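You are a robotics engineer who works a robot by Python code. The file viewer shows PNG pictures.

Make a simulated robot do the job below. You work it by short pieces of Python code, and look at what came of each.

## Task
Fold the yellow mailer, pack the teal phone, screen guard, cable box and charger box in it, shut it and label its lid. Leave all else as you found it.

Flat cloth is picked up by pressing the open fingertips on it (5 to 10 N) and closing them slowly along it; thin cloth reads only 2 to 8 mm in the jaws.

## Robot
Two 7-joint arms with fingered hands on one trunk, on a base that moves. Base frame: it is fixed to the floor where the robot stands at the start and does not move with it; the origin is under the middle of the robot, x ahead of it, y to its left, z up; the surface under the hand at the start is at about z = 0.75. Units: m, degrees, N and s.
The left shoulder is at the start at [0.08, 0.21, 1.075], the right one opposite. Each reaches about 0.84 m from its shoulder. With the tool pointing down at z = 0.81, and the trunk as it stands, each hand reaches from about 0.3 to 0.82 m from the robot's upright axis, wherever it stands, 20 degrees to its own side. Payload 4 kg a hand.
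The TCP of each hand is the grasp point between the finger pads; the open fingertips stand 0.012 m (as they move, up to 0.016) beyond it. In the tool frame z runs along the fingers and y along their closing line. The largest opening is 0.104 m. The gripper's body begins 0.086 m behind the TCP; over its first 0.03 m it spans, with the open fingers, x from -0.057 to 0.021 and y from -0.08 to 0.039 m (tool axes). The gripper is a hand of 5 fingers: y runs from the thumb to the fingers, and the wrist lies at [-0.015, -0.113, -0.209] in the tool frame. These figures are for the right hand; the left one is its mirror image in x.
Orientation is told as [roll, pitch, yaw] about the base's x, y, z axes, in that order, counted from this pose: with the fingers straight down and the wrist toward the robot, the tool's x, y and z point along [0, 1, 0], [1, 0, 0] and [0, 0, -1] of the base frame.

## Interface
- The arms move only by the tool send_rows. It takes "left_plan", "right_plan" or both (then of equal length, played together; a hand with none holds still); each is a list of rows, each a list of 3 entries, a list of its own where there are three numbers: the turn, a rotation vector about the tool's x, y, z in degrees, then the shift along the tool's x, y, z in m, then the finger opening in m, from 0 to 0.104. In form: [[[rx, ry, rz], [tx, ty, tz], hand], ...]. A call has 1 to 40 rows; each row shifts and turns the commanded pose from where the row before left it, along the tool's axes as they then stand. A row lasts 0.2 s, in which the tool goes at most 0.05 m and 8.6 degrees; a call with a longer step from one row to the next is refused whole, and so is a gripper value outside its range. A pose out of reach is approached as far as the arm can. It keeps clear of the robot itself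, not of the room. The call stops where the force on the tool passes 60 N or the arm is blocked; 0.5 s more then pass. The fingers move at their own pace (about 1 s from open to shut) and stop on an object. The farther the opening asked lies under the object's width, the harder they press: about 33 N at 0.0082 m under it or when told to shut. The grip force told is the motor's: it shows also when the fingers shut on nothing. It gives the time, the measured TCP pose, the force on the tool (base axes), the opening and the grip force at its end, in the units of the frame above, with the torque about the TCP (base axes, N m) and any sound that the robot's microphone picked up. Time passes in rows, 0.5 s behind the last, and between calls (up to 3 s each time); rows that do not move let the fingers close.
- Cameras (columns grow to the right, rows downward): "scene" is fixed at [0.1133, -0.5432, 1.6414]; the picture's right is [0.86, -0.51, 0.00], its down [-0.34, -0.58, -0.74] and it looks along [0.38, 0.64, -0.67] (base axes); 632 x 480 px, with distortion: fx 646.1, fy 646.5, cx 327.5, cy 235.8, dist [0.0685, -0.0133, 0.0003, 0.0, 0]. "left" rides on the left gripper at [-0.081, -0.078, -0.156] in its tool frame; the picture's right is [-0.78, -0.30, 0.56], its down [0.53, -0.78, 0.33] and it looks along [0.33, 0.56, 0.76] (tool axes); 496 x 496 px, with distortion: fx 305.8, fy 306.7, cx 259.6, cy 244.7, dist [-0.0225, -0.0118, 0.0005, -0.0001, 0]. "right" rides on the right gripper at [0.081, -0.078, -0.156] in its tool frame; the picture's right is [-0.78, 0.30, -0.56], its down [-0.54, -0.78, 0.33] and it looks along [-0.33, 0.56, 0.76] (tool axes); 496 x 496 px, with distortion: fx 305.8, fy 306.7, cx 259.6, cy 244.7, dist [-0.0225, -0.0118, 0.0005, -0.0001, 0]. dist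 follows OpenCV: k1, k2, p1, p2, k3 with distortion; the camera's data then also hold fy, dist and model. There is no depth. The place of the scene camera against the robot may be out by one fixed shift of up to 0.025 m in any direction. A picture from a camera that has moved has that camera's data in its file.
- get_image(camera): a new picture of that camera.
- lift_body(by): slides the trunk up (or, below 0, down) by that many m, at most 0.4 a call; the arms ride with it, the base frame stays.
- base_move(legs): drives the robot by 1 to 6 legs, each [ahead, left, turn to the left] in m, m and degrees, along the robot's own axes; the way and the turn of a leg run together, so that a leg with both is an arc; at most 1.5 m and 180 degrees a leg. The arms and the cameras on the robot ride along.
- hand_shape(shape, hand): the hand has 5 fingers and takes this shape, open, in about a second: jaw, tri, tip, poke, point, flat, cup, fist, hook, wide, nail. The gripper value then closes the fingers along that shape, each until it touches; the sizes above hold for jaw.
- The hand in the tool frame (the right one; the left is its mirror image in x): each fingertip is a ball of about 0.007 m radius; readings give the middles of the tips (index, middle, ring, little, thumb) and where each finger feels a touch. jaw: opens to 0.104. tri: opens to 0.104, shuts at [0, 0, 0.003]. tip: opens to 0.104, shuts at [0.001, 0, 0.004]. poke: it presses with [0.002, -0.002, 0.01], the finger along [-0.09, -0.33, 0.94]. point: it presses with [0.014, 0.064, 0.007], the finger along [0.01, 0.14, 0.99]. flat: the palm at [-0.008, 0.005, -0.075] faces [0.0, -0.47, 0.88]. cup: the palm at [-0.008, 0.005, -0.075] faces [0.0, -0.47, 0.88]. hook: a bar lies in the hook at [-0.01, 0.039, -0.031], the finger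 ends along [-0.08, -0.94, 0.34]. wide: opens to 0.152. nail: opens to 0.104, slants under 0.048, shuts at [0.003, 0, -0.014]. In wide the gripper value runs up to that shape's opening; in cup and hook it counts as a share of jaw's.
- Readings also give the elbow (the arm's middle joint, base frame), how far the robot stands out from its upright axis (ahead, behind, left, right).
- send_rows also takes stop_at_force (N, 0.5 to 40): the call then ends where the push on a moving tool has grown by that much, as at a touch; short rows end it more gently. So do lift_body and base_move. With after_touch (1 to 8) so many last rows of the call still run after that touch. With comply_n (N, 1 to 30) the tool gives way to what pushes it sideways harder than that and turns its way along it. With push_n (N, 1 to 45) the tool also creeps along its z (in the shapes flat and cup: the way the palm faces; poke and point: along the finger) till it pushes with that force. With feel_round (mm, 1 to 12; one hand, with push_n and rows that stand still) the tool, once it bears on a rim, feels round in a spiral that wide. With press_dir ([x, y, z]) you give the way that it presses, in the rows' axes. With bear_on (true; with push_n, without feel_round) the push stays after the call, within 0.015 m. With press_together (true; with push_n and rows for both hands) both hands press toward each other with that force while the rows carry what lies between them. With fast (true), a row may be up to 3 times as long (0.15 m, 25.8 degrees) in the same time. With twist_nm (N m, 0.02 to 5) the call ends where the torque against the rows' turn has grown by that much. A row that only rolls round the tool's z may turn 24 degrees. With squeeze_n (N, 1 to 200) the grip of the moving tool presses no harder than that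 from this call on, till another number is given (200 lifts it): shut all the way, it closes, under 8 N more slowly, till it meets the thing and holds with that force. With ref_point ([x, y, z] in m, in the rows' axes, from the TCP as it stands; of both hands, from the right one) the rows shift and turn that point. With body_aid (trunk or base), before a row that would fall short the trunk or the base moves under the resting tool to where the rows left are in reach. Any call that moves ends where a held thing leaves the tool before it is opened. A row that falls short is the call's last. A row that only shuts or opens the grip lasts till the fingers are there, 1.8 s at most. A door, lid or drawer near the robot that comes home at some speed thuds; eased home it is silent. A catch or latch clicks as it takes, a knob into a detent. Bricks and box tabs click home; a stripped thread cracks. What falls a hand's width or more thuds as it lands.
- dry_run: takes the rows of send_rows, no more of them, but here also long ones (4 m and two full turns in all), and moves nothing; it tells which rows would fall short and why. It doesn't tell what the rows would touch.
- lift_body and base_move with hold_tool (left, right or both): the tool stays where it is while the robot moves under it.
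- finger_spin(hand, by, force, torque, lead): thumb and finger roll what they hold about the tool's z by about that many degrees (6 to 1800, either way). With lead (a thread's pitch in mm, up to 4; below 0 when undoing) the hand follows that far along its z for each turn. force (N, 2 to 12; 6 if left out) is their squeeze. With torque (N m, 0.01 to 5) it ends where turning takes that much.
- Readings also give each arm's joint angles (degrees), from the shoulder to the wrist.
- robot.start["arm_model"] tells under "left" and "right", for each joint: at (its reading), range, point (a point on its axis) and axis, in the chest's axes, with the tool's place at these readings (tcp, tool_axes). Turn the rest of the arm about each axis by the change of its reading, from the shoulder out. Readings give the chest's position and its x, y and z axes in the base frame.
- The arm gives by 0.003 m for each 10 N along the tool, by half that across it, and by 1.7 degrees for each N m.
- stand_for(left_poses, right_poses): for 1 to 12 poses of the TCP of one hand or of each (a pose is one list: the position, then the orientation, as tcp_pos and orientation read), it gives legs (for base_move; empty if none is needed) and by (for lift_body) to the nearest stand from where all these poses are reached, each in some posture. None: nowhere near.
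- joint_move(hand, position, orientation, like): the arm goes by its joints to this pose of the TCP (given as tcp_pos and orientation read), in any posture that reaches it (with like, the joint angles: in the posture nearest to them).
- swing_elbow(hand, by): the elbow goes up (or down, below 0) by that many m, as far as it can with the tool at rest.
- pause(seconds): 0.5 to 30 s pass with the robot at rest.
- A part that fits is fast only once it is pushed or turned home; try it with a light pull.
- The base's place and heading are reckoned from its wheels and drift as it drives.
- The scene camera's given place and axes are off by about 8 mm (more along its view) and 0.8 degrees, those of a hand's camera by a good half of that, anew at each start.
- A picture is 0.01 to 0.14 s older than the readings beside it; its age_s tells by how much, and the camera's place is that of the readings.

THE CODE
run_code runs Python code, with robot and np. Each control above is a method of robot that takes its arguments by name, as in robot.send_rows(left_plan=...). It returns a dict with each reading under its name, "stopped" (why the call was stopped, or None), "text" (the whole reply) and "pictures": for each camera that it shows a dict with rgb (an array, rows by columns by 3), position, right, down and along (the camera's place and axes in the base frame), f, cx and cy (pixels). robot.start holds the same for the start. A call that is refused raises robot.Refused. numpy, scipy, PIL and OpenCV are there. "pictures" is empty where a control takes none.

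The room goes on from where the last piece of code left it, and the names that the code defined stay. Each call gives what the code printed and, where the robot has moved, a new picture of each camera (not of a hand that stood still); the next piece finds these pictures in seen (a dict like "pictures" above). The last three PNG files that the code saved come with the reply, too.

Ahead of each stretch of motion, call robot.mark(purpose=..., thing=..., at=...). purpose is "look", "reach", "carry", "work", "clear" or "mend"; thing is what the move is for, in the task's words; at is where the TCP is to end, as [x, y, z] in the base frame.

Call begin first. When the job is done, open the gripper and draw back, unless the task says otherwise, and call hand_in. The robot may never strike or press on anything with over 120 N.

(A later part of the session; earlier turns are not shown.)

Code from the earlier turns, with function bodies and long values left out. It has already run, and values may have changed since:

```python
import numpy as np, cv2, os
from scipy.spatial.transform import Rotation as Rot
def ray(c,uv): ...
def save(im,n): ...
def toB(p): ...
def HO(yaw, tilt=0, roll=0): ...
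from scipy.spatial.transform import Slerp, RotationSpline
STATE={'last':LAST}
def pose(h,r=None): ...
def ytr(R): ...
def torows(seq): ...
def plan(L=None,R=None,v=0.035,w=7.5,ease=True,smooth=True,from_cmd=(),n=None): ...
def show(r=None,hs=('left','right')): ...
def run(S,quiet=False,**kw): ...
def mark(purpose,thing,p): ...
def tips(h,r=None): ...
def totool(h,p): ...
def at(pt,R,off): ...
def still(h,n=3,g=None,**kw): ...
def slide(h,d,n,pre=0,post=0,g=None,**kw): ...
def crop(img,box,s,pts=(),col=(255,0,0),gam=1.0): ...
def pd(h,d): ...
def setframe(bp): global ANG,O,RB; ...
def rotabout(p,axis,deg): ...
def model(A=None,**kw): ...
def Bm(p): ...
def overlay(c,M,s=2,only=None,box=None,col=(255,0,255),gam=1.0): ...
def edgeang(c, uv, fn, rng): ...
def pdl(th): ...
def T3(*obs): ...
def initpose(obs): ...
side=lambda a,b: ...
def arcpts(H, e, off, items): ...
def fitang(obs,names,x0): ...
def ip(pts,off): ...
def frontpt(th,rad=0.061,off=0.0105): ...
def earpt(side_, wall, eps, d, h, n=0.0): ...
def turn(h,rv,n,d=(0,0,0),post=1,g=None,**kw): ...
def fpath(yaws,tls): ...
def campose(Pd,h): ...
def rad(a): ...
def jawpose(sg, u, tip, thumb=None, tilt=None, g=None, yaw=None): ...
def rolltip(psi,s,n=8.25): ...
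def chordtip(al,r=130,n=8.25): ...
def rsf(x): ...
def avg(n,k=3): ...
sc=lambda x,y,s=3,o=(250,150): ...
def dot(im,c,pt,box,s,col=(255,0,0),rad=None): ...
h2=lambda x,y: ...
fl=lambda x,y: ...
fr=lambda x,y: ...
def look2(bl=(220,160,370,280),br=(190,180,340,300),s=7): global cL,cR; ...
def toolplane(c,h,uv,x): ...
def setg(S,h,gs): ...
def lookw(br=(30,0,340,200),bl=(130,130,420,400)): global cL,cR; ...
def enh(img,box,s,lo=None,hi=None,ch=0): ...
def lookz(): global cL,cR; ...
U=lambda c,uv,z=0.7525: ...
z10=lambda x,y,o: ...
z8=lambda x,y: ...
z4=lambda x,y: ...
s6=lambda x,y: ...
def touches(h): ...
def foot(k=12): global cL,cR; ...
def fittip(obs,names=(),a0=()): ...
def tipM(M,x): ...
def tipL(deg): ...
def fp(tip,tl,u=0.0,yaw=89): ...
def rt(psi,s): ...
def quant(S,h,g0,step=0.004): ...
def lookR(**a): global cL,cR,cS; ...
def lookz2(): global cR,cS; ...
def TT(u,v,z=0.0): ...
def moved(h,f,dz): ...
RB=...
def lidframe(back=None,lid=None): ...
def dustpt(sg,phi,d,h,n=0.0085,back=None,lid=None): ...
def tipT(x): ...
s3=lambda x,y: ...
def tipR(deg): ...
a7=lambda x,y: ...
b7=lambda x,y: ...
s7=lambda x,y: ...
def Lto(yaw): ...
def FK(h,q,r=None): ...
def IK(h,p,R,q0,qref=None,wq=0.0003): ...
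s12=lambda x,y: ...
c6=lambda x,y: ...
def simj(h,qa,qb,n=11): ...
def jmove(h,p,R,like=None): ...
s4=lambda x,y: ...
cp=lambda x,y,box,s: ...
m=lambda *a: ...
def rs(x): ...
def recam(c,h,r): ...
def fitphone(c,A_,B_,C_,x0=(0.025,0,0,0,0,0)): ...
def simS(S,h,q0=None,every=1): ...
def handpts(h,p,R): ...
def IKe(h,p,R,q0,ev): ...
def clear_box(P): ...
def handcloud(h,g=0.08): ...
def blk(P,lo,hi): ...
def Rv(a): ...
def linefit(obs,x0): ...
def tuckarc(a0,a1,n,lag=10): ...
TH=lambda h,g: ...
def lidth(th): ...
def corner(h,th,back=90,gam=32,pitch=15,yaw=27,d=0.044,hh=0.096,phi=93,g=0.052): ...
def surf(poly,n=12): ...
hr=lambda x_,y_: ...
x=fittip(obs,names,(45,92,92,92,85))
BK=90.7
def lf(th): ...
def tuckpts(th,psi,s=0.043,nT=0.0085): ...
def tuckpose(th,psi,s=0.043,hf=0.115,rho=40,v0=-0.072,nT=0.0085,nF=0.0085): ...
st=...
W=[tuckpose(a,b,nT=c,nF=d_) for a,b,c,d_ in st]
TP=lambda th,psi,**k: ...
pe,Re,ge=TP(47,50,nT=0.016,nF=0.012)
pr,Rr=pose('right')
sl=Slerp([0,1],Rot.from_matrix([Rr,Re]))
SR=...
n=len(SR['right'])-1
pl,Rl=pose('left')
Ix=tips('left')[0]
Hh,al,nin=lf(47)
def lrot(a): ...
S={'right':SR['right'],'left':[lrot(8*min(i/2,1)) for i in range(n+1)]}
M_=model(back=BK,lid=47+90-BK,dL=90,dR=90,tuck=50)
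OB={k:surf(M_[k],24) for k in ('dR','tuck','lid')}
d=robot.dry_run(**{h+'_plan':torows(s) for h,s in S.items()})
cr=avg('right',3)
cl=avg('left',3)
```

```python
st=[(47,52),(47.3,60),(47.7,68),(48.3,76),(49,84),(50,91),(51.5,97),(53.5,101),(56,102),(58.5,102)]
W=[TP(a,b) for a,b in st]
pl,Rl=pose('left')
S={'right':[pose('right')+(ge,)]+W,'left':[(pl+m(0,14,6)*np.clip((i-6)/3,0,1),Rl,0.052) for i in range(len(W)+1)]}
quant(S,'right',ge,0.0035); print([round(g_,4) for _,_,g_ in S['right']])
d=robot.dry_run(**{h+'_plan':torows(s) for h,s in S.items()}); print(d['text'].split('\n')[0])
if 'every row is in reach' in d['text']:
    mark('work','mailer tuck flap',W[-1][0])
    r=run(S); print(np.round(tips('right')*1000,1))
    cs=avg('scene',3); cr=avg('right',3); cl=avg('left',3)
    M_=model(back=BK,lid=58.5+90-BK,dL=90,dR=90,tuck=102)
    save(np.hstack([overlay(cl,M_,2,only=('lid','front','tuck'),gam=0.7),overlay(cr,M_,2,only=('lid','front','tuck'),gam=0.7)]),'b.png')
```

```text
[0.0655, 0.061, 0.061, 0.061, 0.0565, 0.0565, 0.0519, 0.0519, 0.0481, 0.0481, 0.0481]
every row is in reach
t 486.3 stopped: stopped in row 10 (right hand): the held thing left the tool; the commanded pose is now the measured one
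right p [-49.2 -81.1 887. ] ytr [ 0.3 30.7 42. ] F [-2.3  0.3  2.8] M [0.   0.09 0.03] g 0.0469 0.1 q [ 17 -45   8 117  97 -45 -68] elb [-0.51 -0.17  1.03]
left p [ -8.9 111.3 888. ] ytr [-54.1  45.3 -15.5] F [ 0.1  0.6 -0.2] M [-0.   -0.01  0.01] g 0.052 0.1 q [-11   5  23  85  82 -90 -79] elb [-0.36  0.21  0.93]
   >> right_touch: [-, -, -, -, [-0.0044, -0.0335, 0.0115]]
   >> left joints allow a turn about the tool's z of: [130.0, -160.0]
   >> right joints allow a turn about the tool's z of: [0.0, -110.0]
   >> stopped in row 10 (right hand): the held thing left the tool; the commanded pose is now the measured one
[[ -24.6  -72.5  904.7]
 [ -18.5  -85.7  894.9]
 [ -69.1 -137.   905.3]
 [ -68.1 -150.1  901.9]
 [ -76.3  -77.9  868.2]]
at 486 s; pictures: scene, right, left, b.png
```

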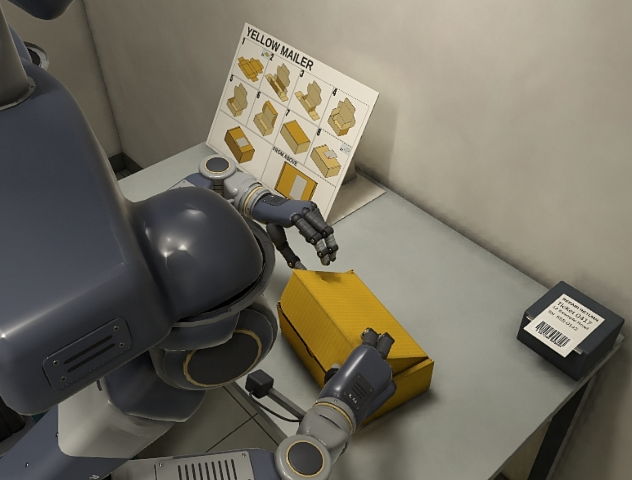

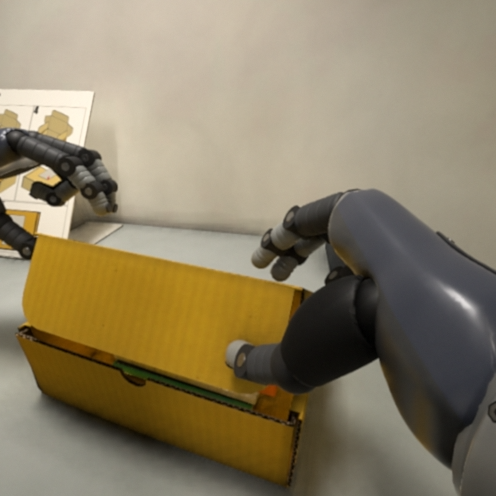

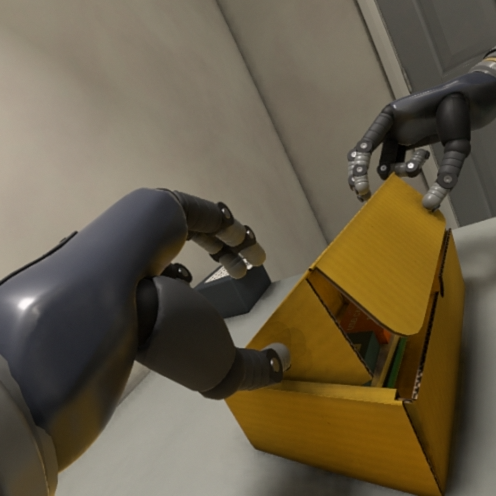

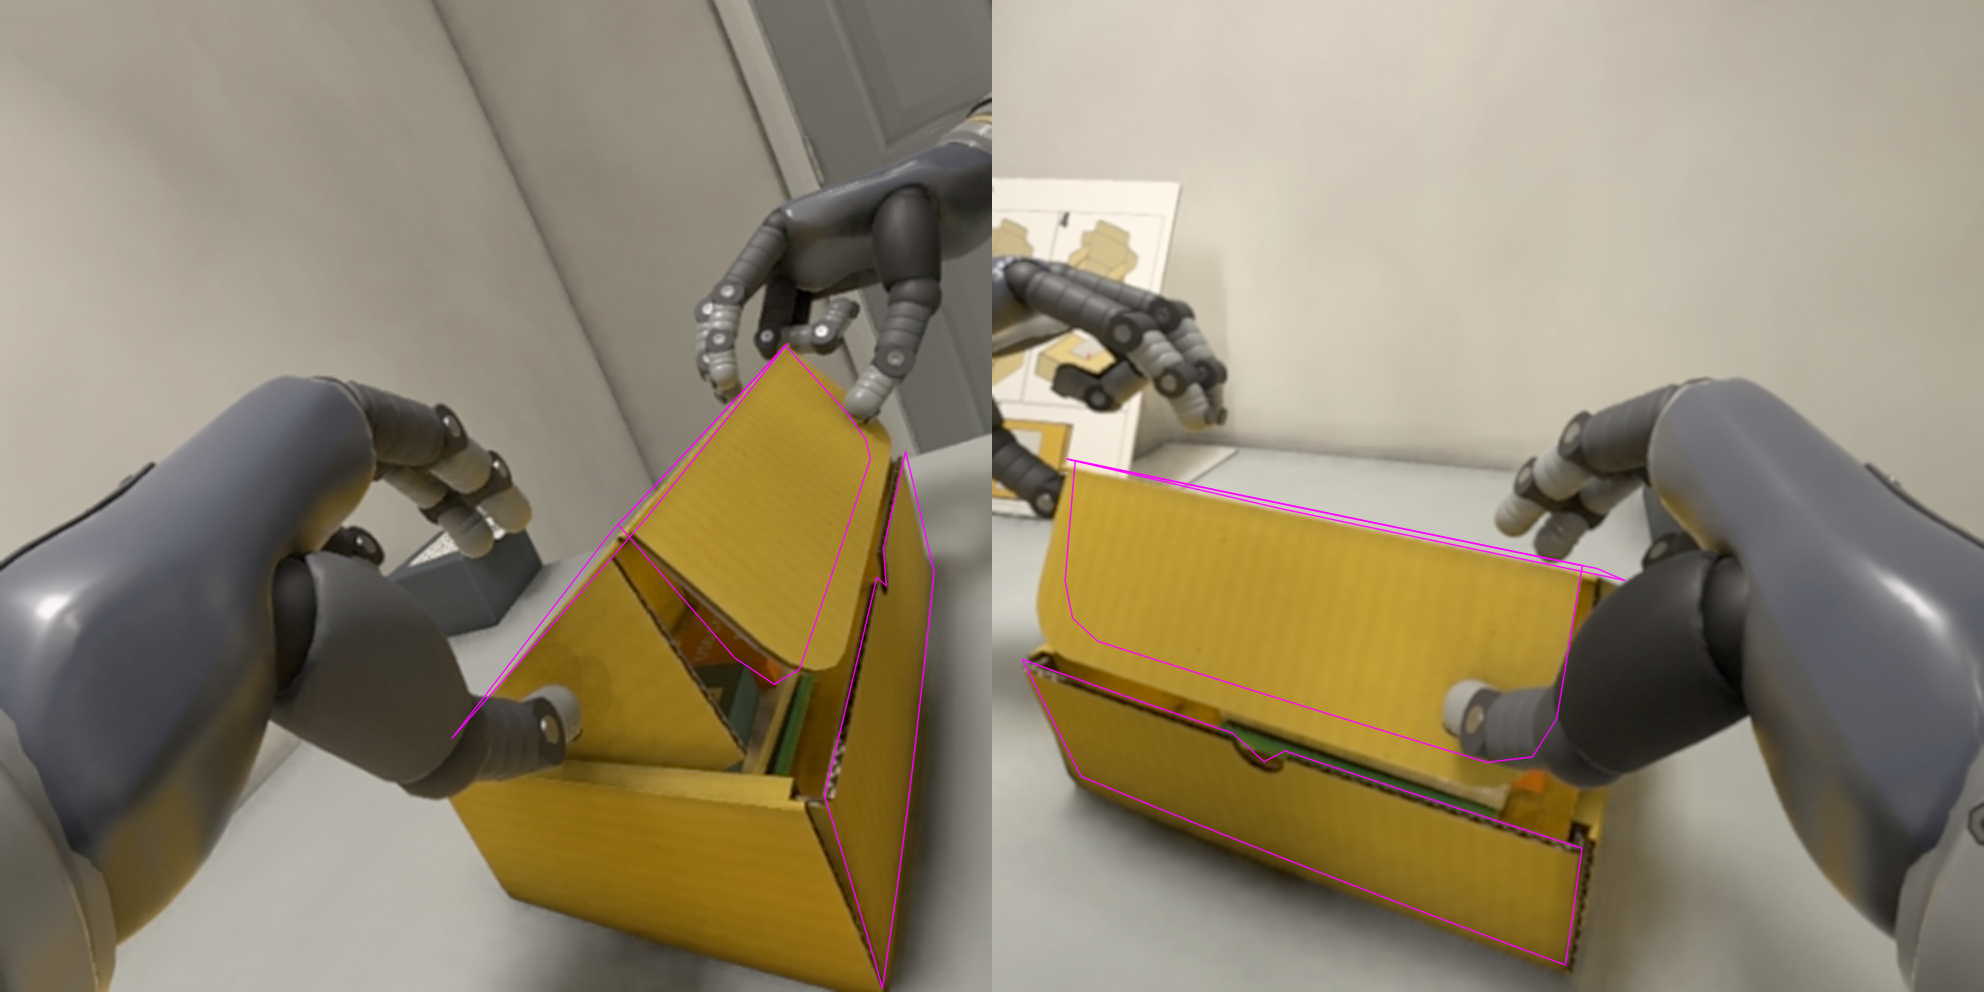

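```python
save(crop(cl['rgb'],(290,150,496,430),4,gam=0.7),'a.png'); save(crop(cr['rgb'],(0,220,320,450),4,gam=0.7),'b.png')
tipe=linefit([(cl,h2(840,660)),(cl,h2(888,470)),(cr,hr(1080,660)),(cr,hr(1440,778))],[-0.08,0.84])
wall=linefit([(cl,h2(827,795)),(cl,h2(900,462)),(cr,hr(1060,680)),(cr,hr(1520,832))],[-0.08,0.82])
cre=linefit([(cl,h2(632,535)),(cl,h2(783,352)),(cr,hr(1075,470)),(cr,hr(1570,575))],[-0.05,0.9])
print('theta',np.degrees(np.arctan2(0.072-cre[0],cre[1]-0.8265)),'tuck elev',np.degrees(np.arctan2(tipe[1]-cre[1],cre[0]-tipe[0])))
```

```text
[-82.7 837.2] [ 0.4 -0.4  0.   0. ]
[-76.6 815.5] [ 0.8 -0.9  0.8 -0.7]
[-75.  912.7] [ 1.6 -0.7 -0.4 -0.5]
theta 59.634553372255546 tuck elev -84.20442191984499
at 486 s; pictures: a.png, b.png
```

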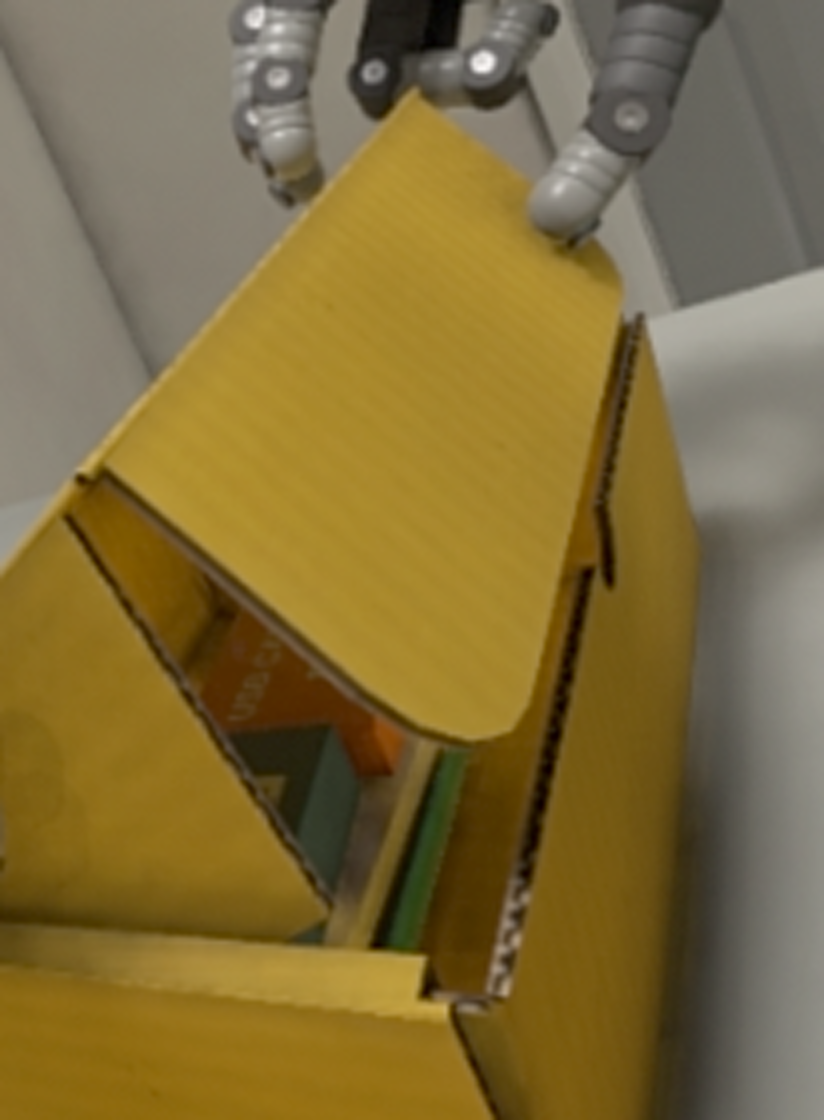

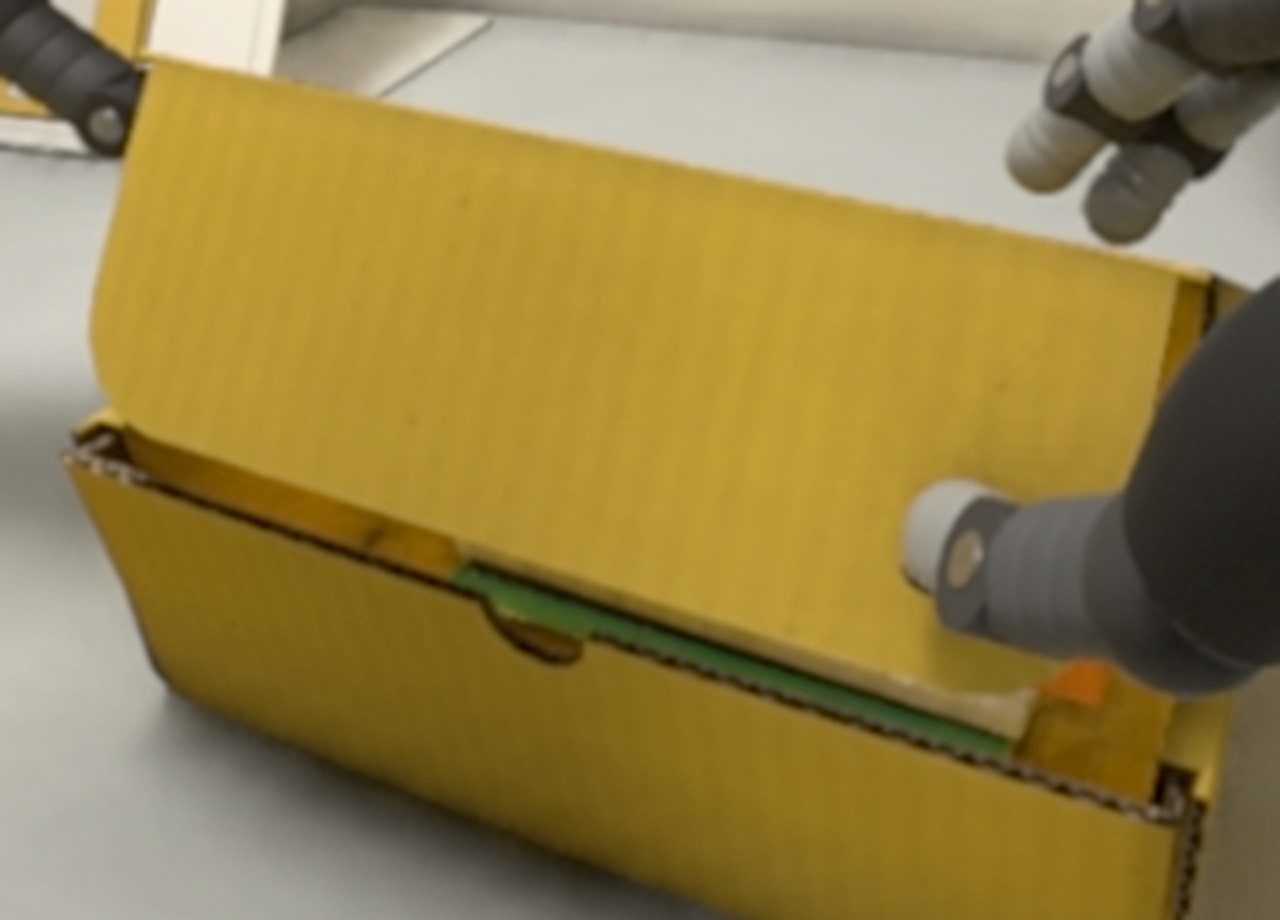

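```python
def Uv(c,uv,v):
    d=ray(c,np.array([uv],float))[0]@RB; o=toB(c['position']); return np.round((o+d*(v/1000-o[1])/d[1])*1000,1)
ba=(290,150)
for nm,q_,v_ in (('crease near',(85,477),105),('crease far',(417,90),-105),('tip near',(527,700),80),('tip far',(622,300),-80),('wall near',(500,1000),115),('wall far',(640,315),-115),('notch',(592,565),11),('notch',(604,508),-11)):
    print(nm,Uv(cl,cp(*q_,ba,4),v_))
print(np.round(toB(cl['position'])*1000),np.round(toB(cr['position'])*1000))
```

```text
crease near [-52.2 105.  899.4]
crease far [ -49.9 -105.   900.8]
tip near [-86.2  80.  842.7]
tip far [-82.5 -80.  839.9]
wall near [-82.5 115.  823.6]
wall far [ -78.2 -115.   822.2]
notch [-80.7  11.  822.8]
notch [-80.3 -11.  822.6]
[-145.  234.  951.] [-208. -124.  994.]
at 486 s; pictures: none, as the robot has not moved
```

```python
TP=lambda th,psi,**k: tuckpose(th,psi,**{**dict(rho=42,v0=-0.077,s=0.040,nT=0.0058,nF=0.0078),**k})
W=[TP(a,b) for a,b in ((59.3,95),(59.5,99),(60.2,102),(62,103))]
print([(np.round(p_*1000,1).tolist(),ytr(R_).tolist(),round(g_,4)) for p_,R_,g_ in W])
g1=0.0440
S={'right':[pose('right')+(0.0481,)]+[(p_,R_,g1) for p_,R_,g_ in W]}
d=robot.dry_run(right_plan=torows(S['right'])); print(d['text'].split('\n')[0])
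if 'every row is in reach' in d['text']:
    r=run(S); print(np.round(tips('right')*1000,1))
    cl=avg('left',3); save(crop(cl['rgb'],(290,150,496,430),4,gam=0.7),'a.png')
```

```text
[([-47.8, -79.3, 883.0], [0.0, 27.3, 42.0], 0.0458), ([-46.9, -79.3, 881.7], [0.0, 29.7, 42.0], 0.0443), ([-46.7, -79.3, 879.6], [0.0, 32.1, 42.0], 0.043), ([-48.1, -79.3, 875.6], [0.0, 34.5, 42.0], 0.0426)]
every row is in reach
t 487.6 stopped: None
right p [-50.6 -79.9 874.6] ytr [ 0.2 34.2 41.6] F [-1.6  0.   2.5] M [ 0.01  0.05 -0.01] g 0.0416 1.1 q [ 15 -45   8 112 106 -44 -79] elb [-0.51 -0.17  1.03]
   >> right_touch: [-, [-0.0101, 0.0228, 0.0063], -, -, [-0.0035, -0.0282, 0.0103]]
   >> right joints allow a turn about the tool's z of: [30.0, -270.0]
[[ -28.9  -70.7  891.8]
 [ -23.   -83.5  883.5]
 [ -70.6 -139.1  894.5]
 [ -70.8 -150.5  891. ]
 [ -73.8  -76.6  858.2]]
at 488 s; pictures: scene, right, a.png
```

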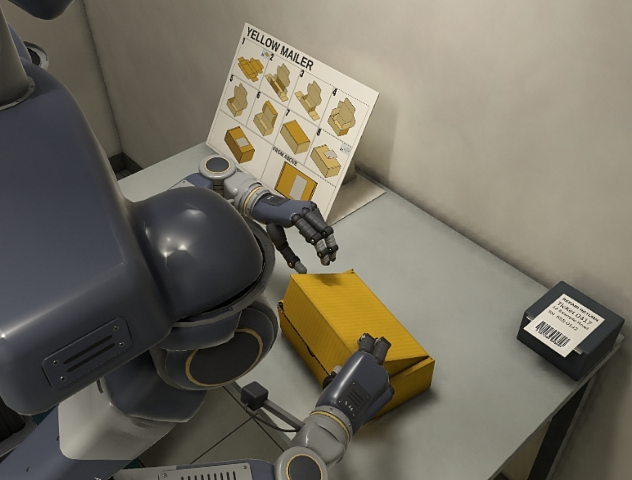

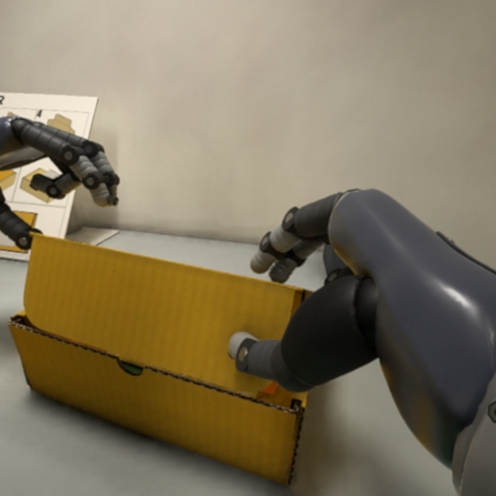

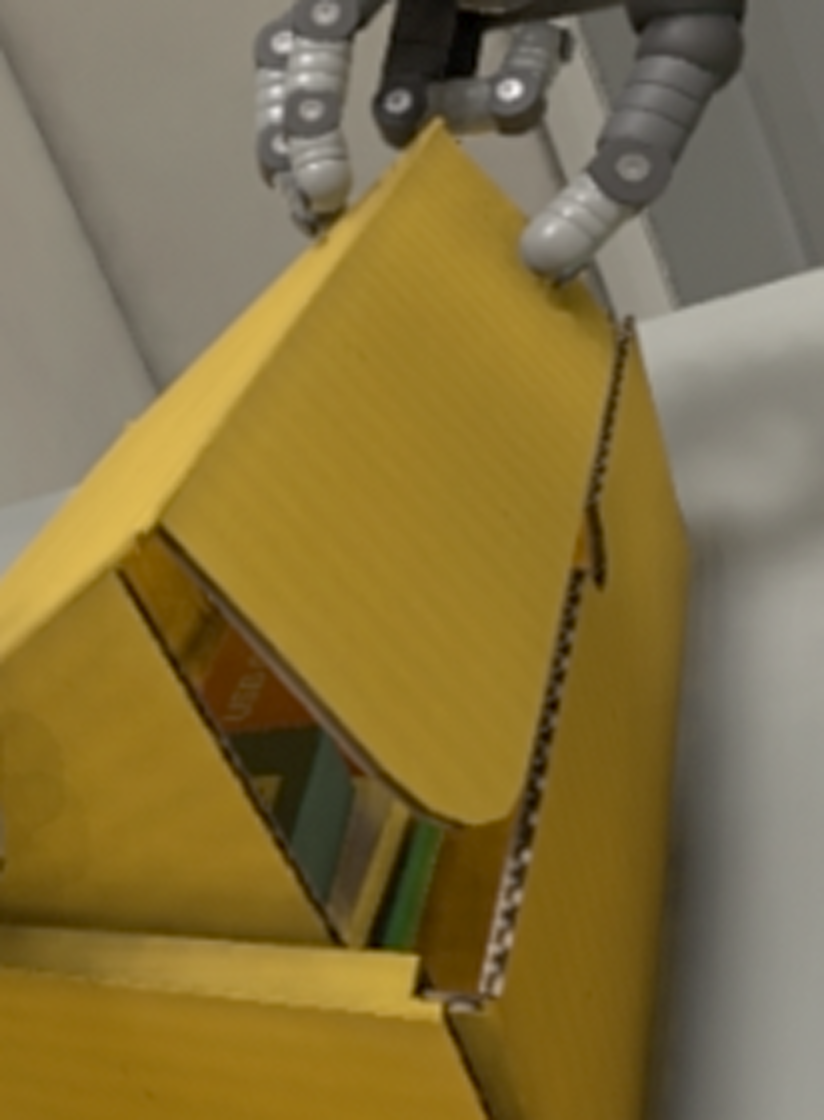

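```python
cr=avg('right',3)
for nm,q_,v_ in (('crease near',(140,535),105),('crease far',(438,120),-105),('tip near',(521,795),80),('tip far',(611,335),-80),('wall near',(493,1000),115),('wall far',(629,320),-115),('notch',(580,570),11),('notch',(593,508),-11)):
    print(nm,Uv(cl,cp(*q_,ba,4),v_))
save(crop(cr['rgb'],(0,290,320,440),4,gam=0.7),'b.png'); save(crop(cl['rgb'],(395,220,465,410),7,gam=0.8),'a.png')
```

```text
crease near [-56.3 105.  889.6]
crease far [ -52.  -105.   891.4]
tip near [-80.1  80.  826.5]
tip far [-77.6 -80.  831.9]
wall near [-81.6 115.  823.5]
wall far [ -75.3 -115.   821.5]
notch [-78.3  11.  822.1]
notch [-78.4 -11.  822.9]
at 488 s; pictures: b.png, a.png
```

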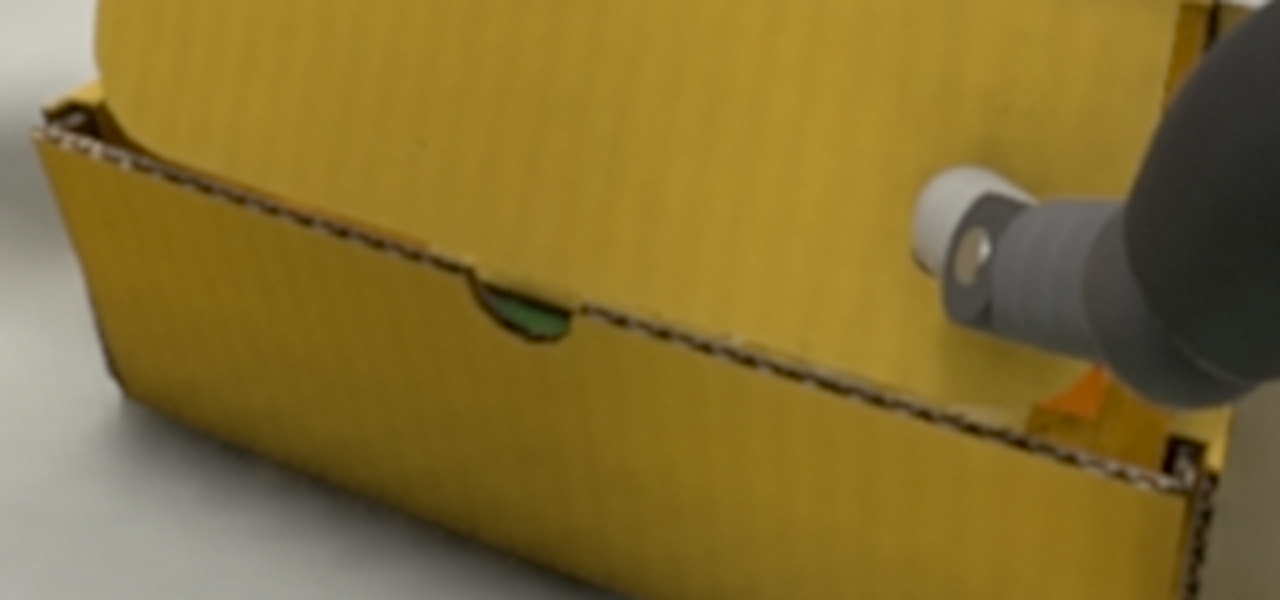

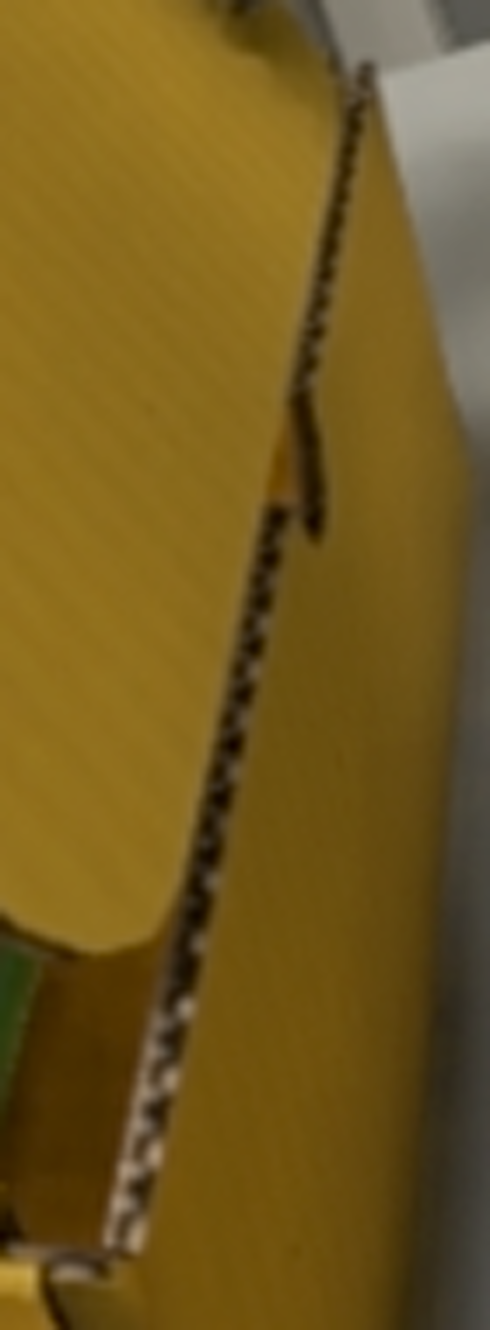

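```python
q0l=np.array(STATE['last']['left_joint angles'])
for yw,rl in ((-90,-10),(-82,-12),(-75,-14)):
    R=HO(yw,0,rl); g=0.052
    balls={'idx':m(-8.5,33.5,3.5),'mid':m(8.5,33.5,3.5),'th':m(0,-32,3),'thIP':m(0,-40,-22),'thMP':m(0,-55,-55),'idxDIP':m(-9,42,-15),'idxPIP':m(-10,52,-38)}
    P={k:R@v_ for k,v_ in balls.items()}; umin=min(P['idx'][0],P['th'][0])
    p_=np.array([0.0865-umin,0.005,0.795]); q,er=IK('left',p_,R,np.array([-20,30,0,70,20,-80,-40.]))
    print(yw,rl,np.round(p_*1000),np.round(q),round(er,3),{k:np.round((p_+v_)*1000).astype(int).tolist() for k,v_ in P.items()})
```

```text
-90 -10 [ 95.   5. 795.] [-23.  52.   3.  30.  36. -85. -81.] 0.001 {'idx': [86, -28, 793], 'mid': [103, -28, 790], 'th': [95, 37, 792], 'thIP': [99, 45, 817], 'thMP': [105, 60, 849], 'idxDIP': [89, -37, 811], 'idxPIP': [92, -47, 834]}
-82 -12 [ 92.   5. 795.] [-23.  47.   4.  36.  36. -84. -73.] 0.0 {'idx': [87, -29, 793], 'mid': [104, -27, 790], 'th': [86, 37, 792], 'thIP': [91, 45, 817], 'thMP': [95, 61, 849], 'idxDIP': [92, -37, 812], 'idxPIP': [97, -47, 834]}
-75 -14 [ 95.   5. 795.] [-23.  46.   4.  38.  36. -82. -66.] 0.0 {'idx': [95, -30, 794], 'mid': [111, -25, 790], 'th': [86, 36, 792], 'thIP': [90, 45, 816], 'thMP': [94, 62, 848], 'idxDIP': [101, -37, 812], 'idxPIP': [108, -45, 834]}
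at 488 s; pictures: none, as the robot has not moved
```

```python
Rb_=HO(-82,0,-12); pb_=m(92,5,795)
pl,Rl=pose('left'); sl=Slerp([0,1],Rot.from_matrix([Rl,Rb_]))
S=plan(L=[(m(25,112,905),sl(0.3).as_matrix()),(m(80,70,880),sl(0.75).as_matrix()),(m(104,18,830),Rb_),(pb_+m(6,0,0),Rb_)],v=0.03,w=8); setg(S,'left',lambda i:0.052)
M_=model(back=BK,lid=63+90-BK,dL=90,dR=90,tuck=95); OB={k:surf(M_[k]+m(2,0,0),24) for k in ('dL','back','lid')}
for p_,R_,g_ in S['left']:
    P=p_+np.array(list(balls.values())+[m(25,22,-38),m(25,-5,-38),m(43,20,-42)])@R_.T
    print(np.round(p_*1000),ytr(R_),round(min(np.linalg.norm(P[:,None]-ob[None],axis=2).min() for ob in OB.values())*1000),round(blk(P,(-76,108,750),(77,119,825))))
d=robot.dry_run(left_plan=torows(S['left'])); print(d['text'].split('\n')[0])
if 'every row is in reach' in d['text']:
    mark('reach','mailer (steady it)',pb_)
    r=run(S)
    r=slide('left',[-0.008,0,0],4,stop_at_force=1.8); print(np.round(tips('left')*1000,1))
```

```text
[ -9. 111. 888.] [-54.1  45.3 -15.5] 23 39
[ -1. 112. 895.] [-56.9  42.  -14.1] 25 48
[ 16. 112. 904.] [-61.9  35.4 -12.2] 33 60
[ 34. 110. 904.] [-66.2  28.7 -11.1] 41 63
[ 53.  99. 898.] [-70.2  21.9 -10.5] 41 58
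[ 71.  80. 887.] [-73.9  15.  -10.5] 38 51
[ 86.  61. 873.] [-77.1   9.  -10.8] 37 44
[ 97.  40. 856.] [-79.3   4.9 -11.3] 28 47
[104.  21. 835.] [-81.5   0.9 -11.9] 23 60
[102.   9. 809.] [-82.  -0. -12.] 21 64
[ 98.   5. 795.] [-82.  -0. -12.] 17 58
every row is in reach
t 490.0 stopped: None
left p [ 97.5   4.3 794.2] ytr [-81.9   0.2 -12.2] F [-0.3 -0.2  0.6] M [-0.02  0.02  0.03] g 0.052 0.1 q [-22  49   0  34  39 -83 -72] elb [-0.16  0.18  1.01]
   >> right_touch: [-, [-0.0103, 0.0236, 0.0057], -, -, [-0.003, -0.0311, 0.0116]]
   >> left joints allow a turn about the tool's z of: [20.0, -150.0]
t 491.2 stopped: None
left p [ 92.7   4.6 794.2] ytr [-81.8   0.3 -12.1] F [ 1.4 -0.2  1.3] M [-0.01  0.    0.04] g 0.052 0.0 q [-22  47   0  38  39 -84 -72] elb [-0.16  0.18  1.  ]
   >> left_touch: [[-0.0138, 0.0315, 0.0056], -, -, -, [-0.0071, -0.0349, 0.0043]]
   >> right_touch: [-, [-0.0102, 0.0228, 0.0062], -, -, [-0.0038, -0.0311, 0.0112]]
   >> left joints allow a turn about the tool's z of: [20.0, -160.0]
[[ 88.5 -29.  792. ]
 [104.8 -27.2 788.6]
 [127.8  15.8 842.7]
 [138.4  19.6 846.2]
 [ 86.7  38.  791.4]]
at 491 s; pictures: scene, left
```

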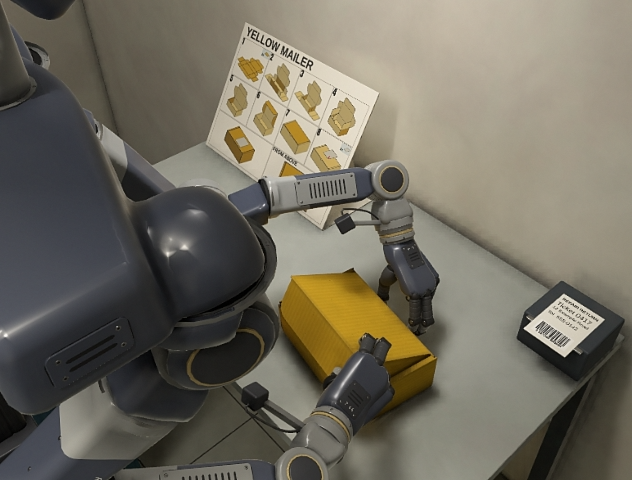

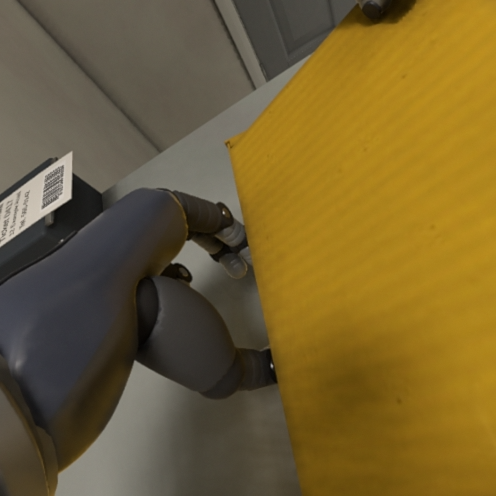

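```python
show(None,('right',)); print(np.round(tips('right')*1000,1))
cr0=cr; cr=avg('right',3); cs=avg('scene',3)
save(np.vstack([crop(cr0['rgb'],(0,290,320,440),4,gam=0.7),crop(cr['rgb'],(0,290,320,440),4,gam=0.7)]),'b.png'); save(crop(cs['rgb'],(265,260,455,430),6,gam=0.7),'a.png')
```

```text
t 491.2 stopped: None
right p [-50.4 -79.1 875.6] ytr [ 0.1 34.2 41.7] F [-1.7  0.7  1.5] M [0.03 0.09 0.03] g 0.0434 0.7 q [ 16 -45   8 112 106 -45 -80] elb [-0.51 -0.17  1.03]
   >> left_touch: [[-0.0138, 0.0315, 0.0056], -, -, -, [-0.0071, -0.0349, 0.0043]]
   >> right_touch: [-, [-0.0102, 0.0228, 0.0062], -, -, [-0.0038, -0.0311, 0.0112]]
   >> left joints allow a turn about the tool's z of: [20.0, -160.0]
[[ -28.9  -70.1  893.7]
 [ -21.3  -83.1  884.8]
 [ -70.2 -135.1  893. ]
 [ -69.7 -148.3  890.5]
 [ -74.   -76.6  857.8]]
at 491 s; pictures: b.png, a.png
```

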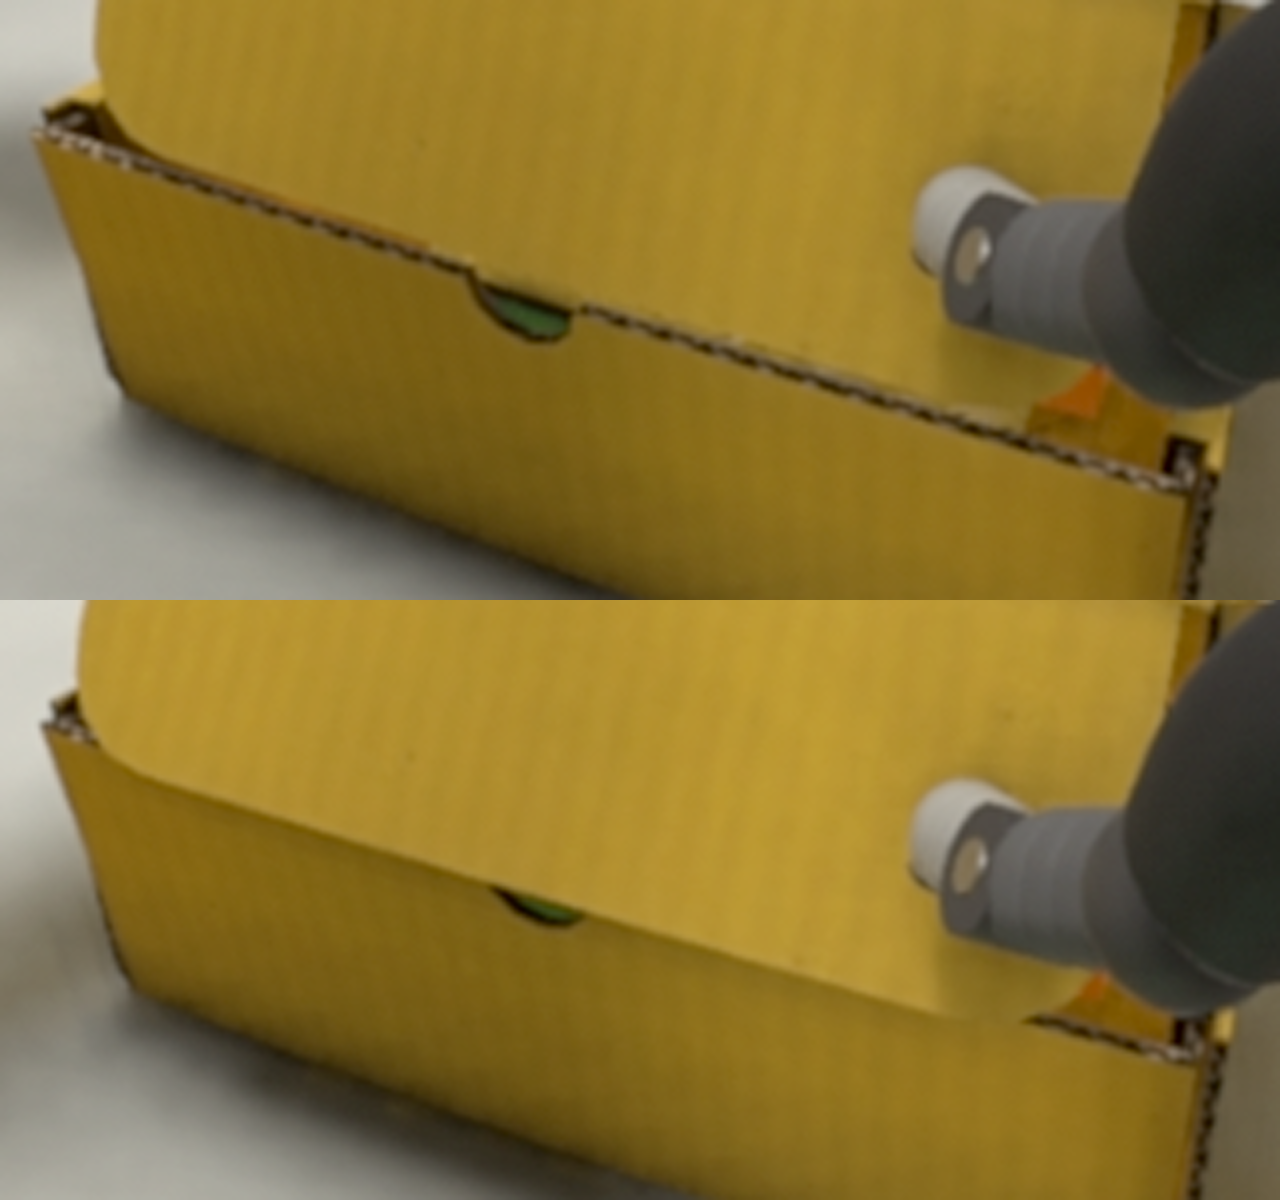

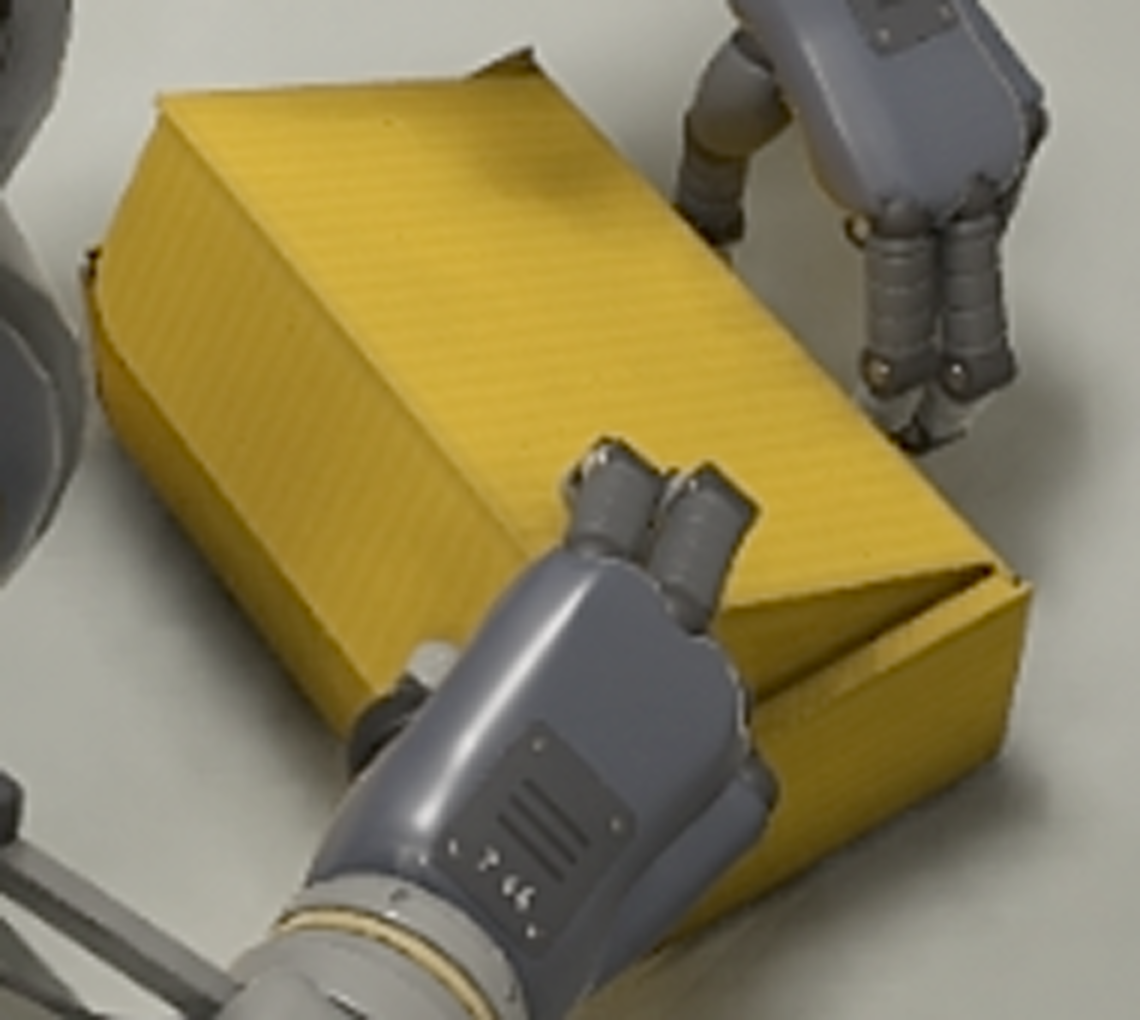

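```python
cl=avg('left',3); bs=(265,260); br=(0,290)
obs=[(cs,'base',1,cp(1002,755,bs,6)),(cs,'front',2,cp(82,262,bs,6)),(cs,'lid',2,cp(158,97,bs,6)),(cs,'back',2,cp(531,48,bs,6)),(cs,'lid',0,cp(990,568,bs,6)),
     (cr,'front',2,cp(43,124,br,4)),(cr,'front',6,cp(1197,458,br,4)),(cr,'base',3,cp(133,388,br,4)),(cl,'back',3,(226,142)),(cr,'tuck',4,cp(150,178,br,4)),(cr,'tuck',5,cp(940,418,br,4))]
x=fittip(obs,('lid','back','front','tuck'),(62,90,85,90))
save(crop(cr['rgb'],(0,200,340,496),3,gam=0.7),'a.png')
```

```text
shift [3.9 2.6] yaw,tip [1.   0.04] {'lid': np.float64(66.2), 'back': np.float64(89.5), 'front': np.float64(85.6), 'tuck': np.float64(89.4)} [-1.6 -0.3 -1.2 -1.3 -0.4 -0.3 -0.1 -0.3  0.3 -2.8 -1.3 -3.3 -1.1  0.2
 -1.8 -3.7 -0.2 -1.6 -1.6 -1.5  6.1  2.1]
at 491 s; pictures: a.png
```

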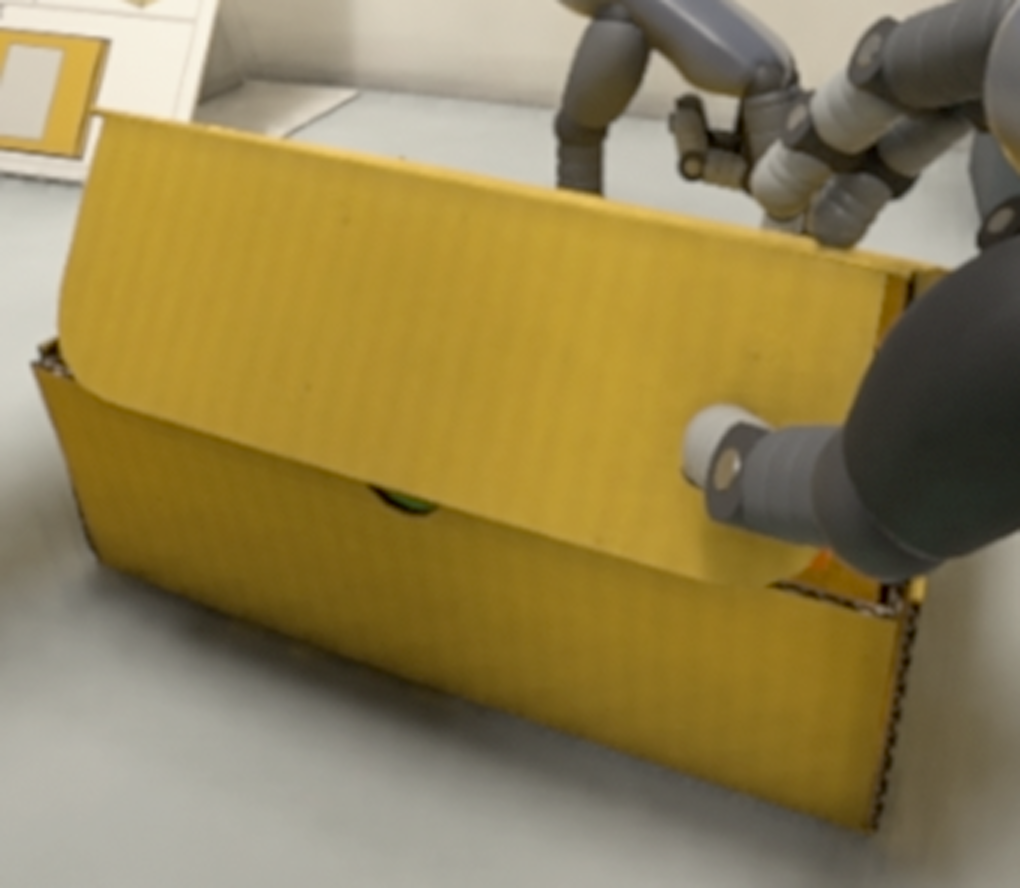

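```python
setframe(np.r_[RB[:2,:2]@x[:2],np.radians(x[2])]); BK=89.5
print(np.round(tips('right')*1000,1),np.round(tuckpts(65.7,89.4,0.04,0.006)*1000,1))
Tt=tips('right')[4]
def thumbpose(th,psi,tilt,g,s=0.040,nT=0.0058,v0=Tt[1]):
    R=Rv(tilt)@HO(-1,0,42); return (at(tuckpts(th,psi,s,nT)+np.array([0,v0,0]),R,m(0,-(g*500+7),3)),R,g)
W=[thumbpose(63.5,91,30,0.056),thumbpose(61,93.5,26,0.056),thumbpose(59,97,24,0.056),thumbpose(58.5,102,24,0.056)]
for (p_,R_,g_),th in zip(W,(63.5,61,59,58.5)):
    Hh,al,nin=lf(th); w=p_+R_@m(-8.4,35.5,3.5)-Hh; print(np.round(p_*1000,1),'middle h,n',round(w@al*1000),round(-w@nin*1000,1))
S={'right':[pose('right')+(0.044,)]+W}
d=robot.dry_run(right_plan=torows(S['right'])); print(d['text'].split('\n')[0])
if 'every row is in reach' in d['text']:
    mark('mend','mailer tuck flap',W[-1][0])
    r=run(S); print(np.round(tips('right')*1000,1))
    cr=avg('right',3); cs=avg('scene',3)
    M_=model(back=BK,lid=58.5+90-BK,dL=90,dR=90,tuck=102,front=85.6)
    save(overlay(cr,M_,3,only=('lid','front','tuck'),box=(0,200,340,496),gam=0.7),'a.png'); save(overlay(cs,M_,6,only=('lid','front','tuck'),box=(265,250,455,430),gam=0.7),'b.png')
```

```text
frame [0.49606689 0.02162771] 1.4192931421777113
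[[ -34.   -72.1  893.7]
 [ -26.7  -85.2  884.8]
 [ -76.5 -136.3  893. ]
 [ -76.2 -149.6  890.5]
 [ -79.2  -77.8  857.8]] [-79.    0.  852.3]
[-47.6 -80.4 876.9] middle h,n 106 15.3
[-43.4 -80.4 880.4] middle h,n 103 13.9
[-39.4 -80.4 883.1] middle h,n 100 13.8
[-36.  -80.4 882.6] middle h,n 97 14.3
every row is in reach
t 492.7 stopped: None
right p [-36.2 -79.8 882.7] ytr [-1.  23.9 42.4] F [-4.7 -1.1  1.8] M [-0.03  0.14  0.01] g 0.0567 0.1 q [  5 -41  11 118  85 -38 -48] elb [-0.5  -0.21  1.01]
   >> left_touch: [[-0.0135, 0.0344, 0.0096], -, -, -, -]
   >> right_touch: [-, -, -, -, [-0.0015, -0.0353, 0.0062]]
   >> right joints allow a turn about the tool's z of: [20.0, -100.0]
[[-5.100e+00 -7.090e+01  9.004e+02]
 [-8.000e-01 -8.430e+01  8.886e+02]
 [-5.290e+01 -1.349e+02  9.014e+02]
 [-5.400e+01 -1.486e+02  8.982e+02]
 [-7.100e+01 -7.710e+01  8.659e+02]]
at 493 s; pictures: scene, right, a.png, b.png
```

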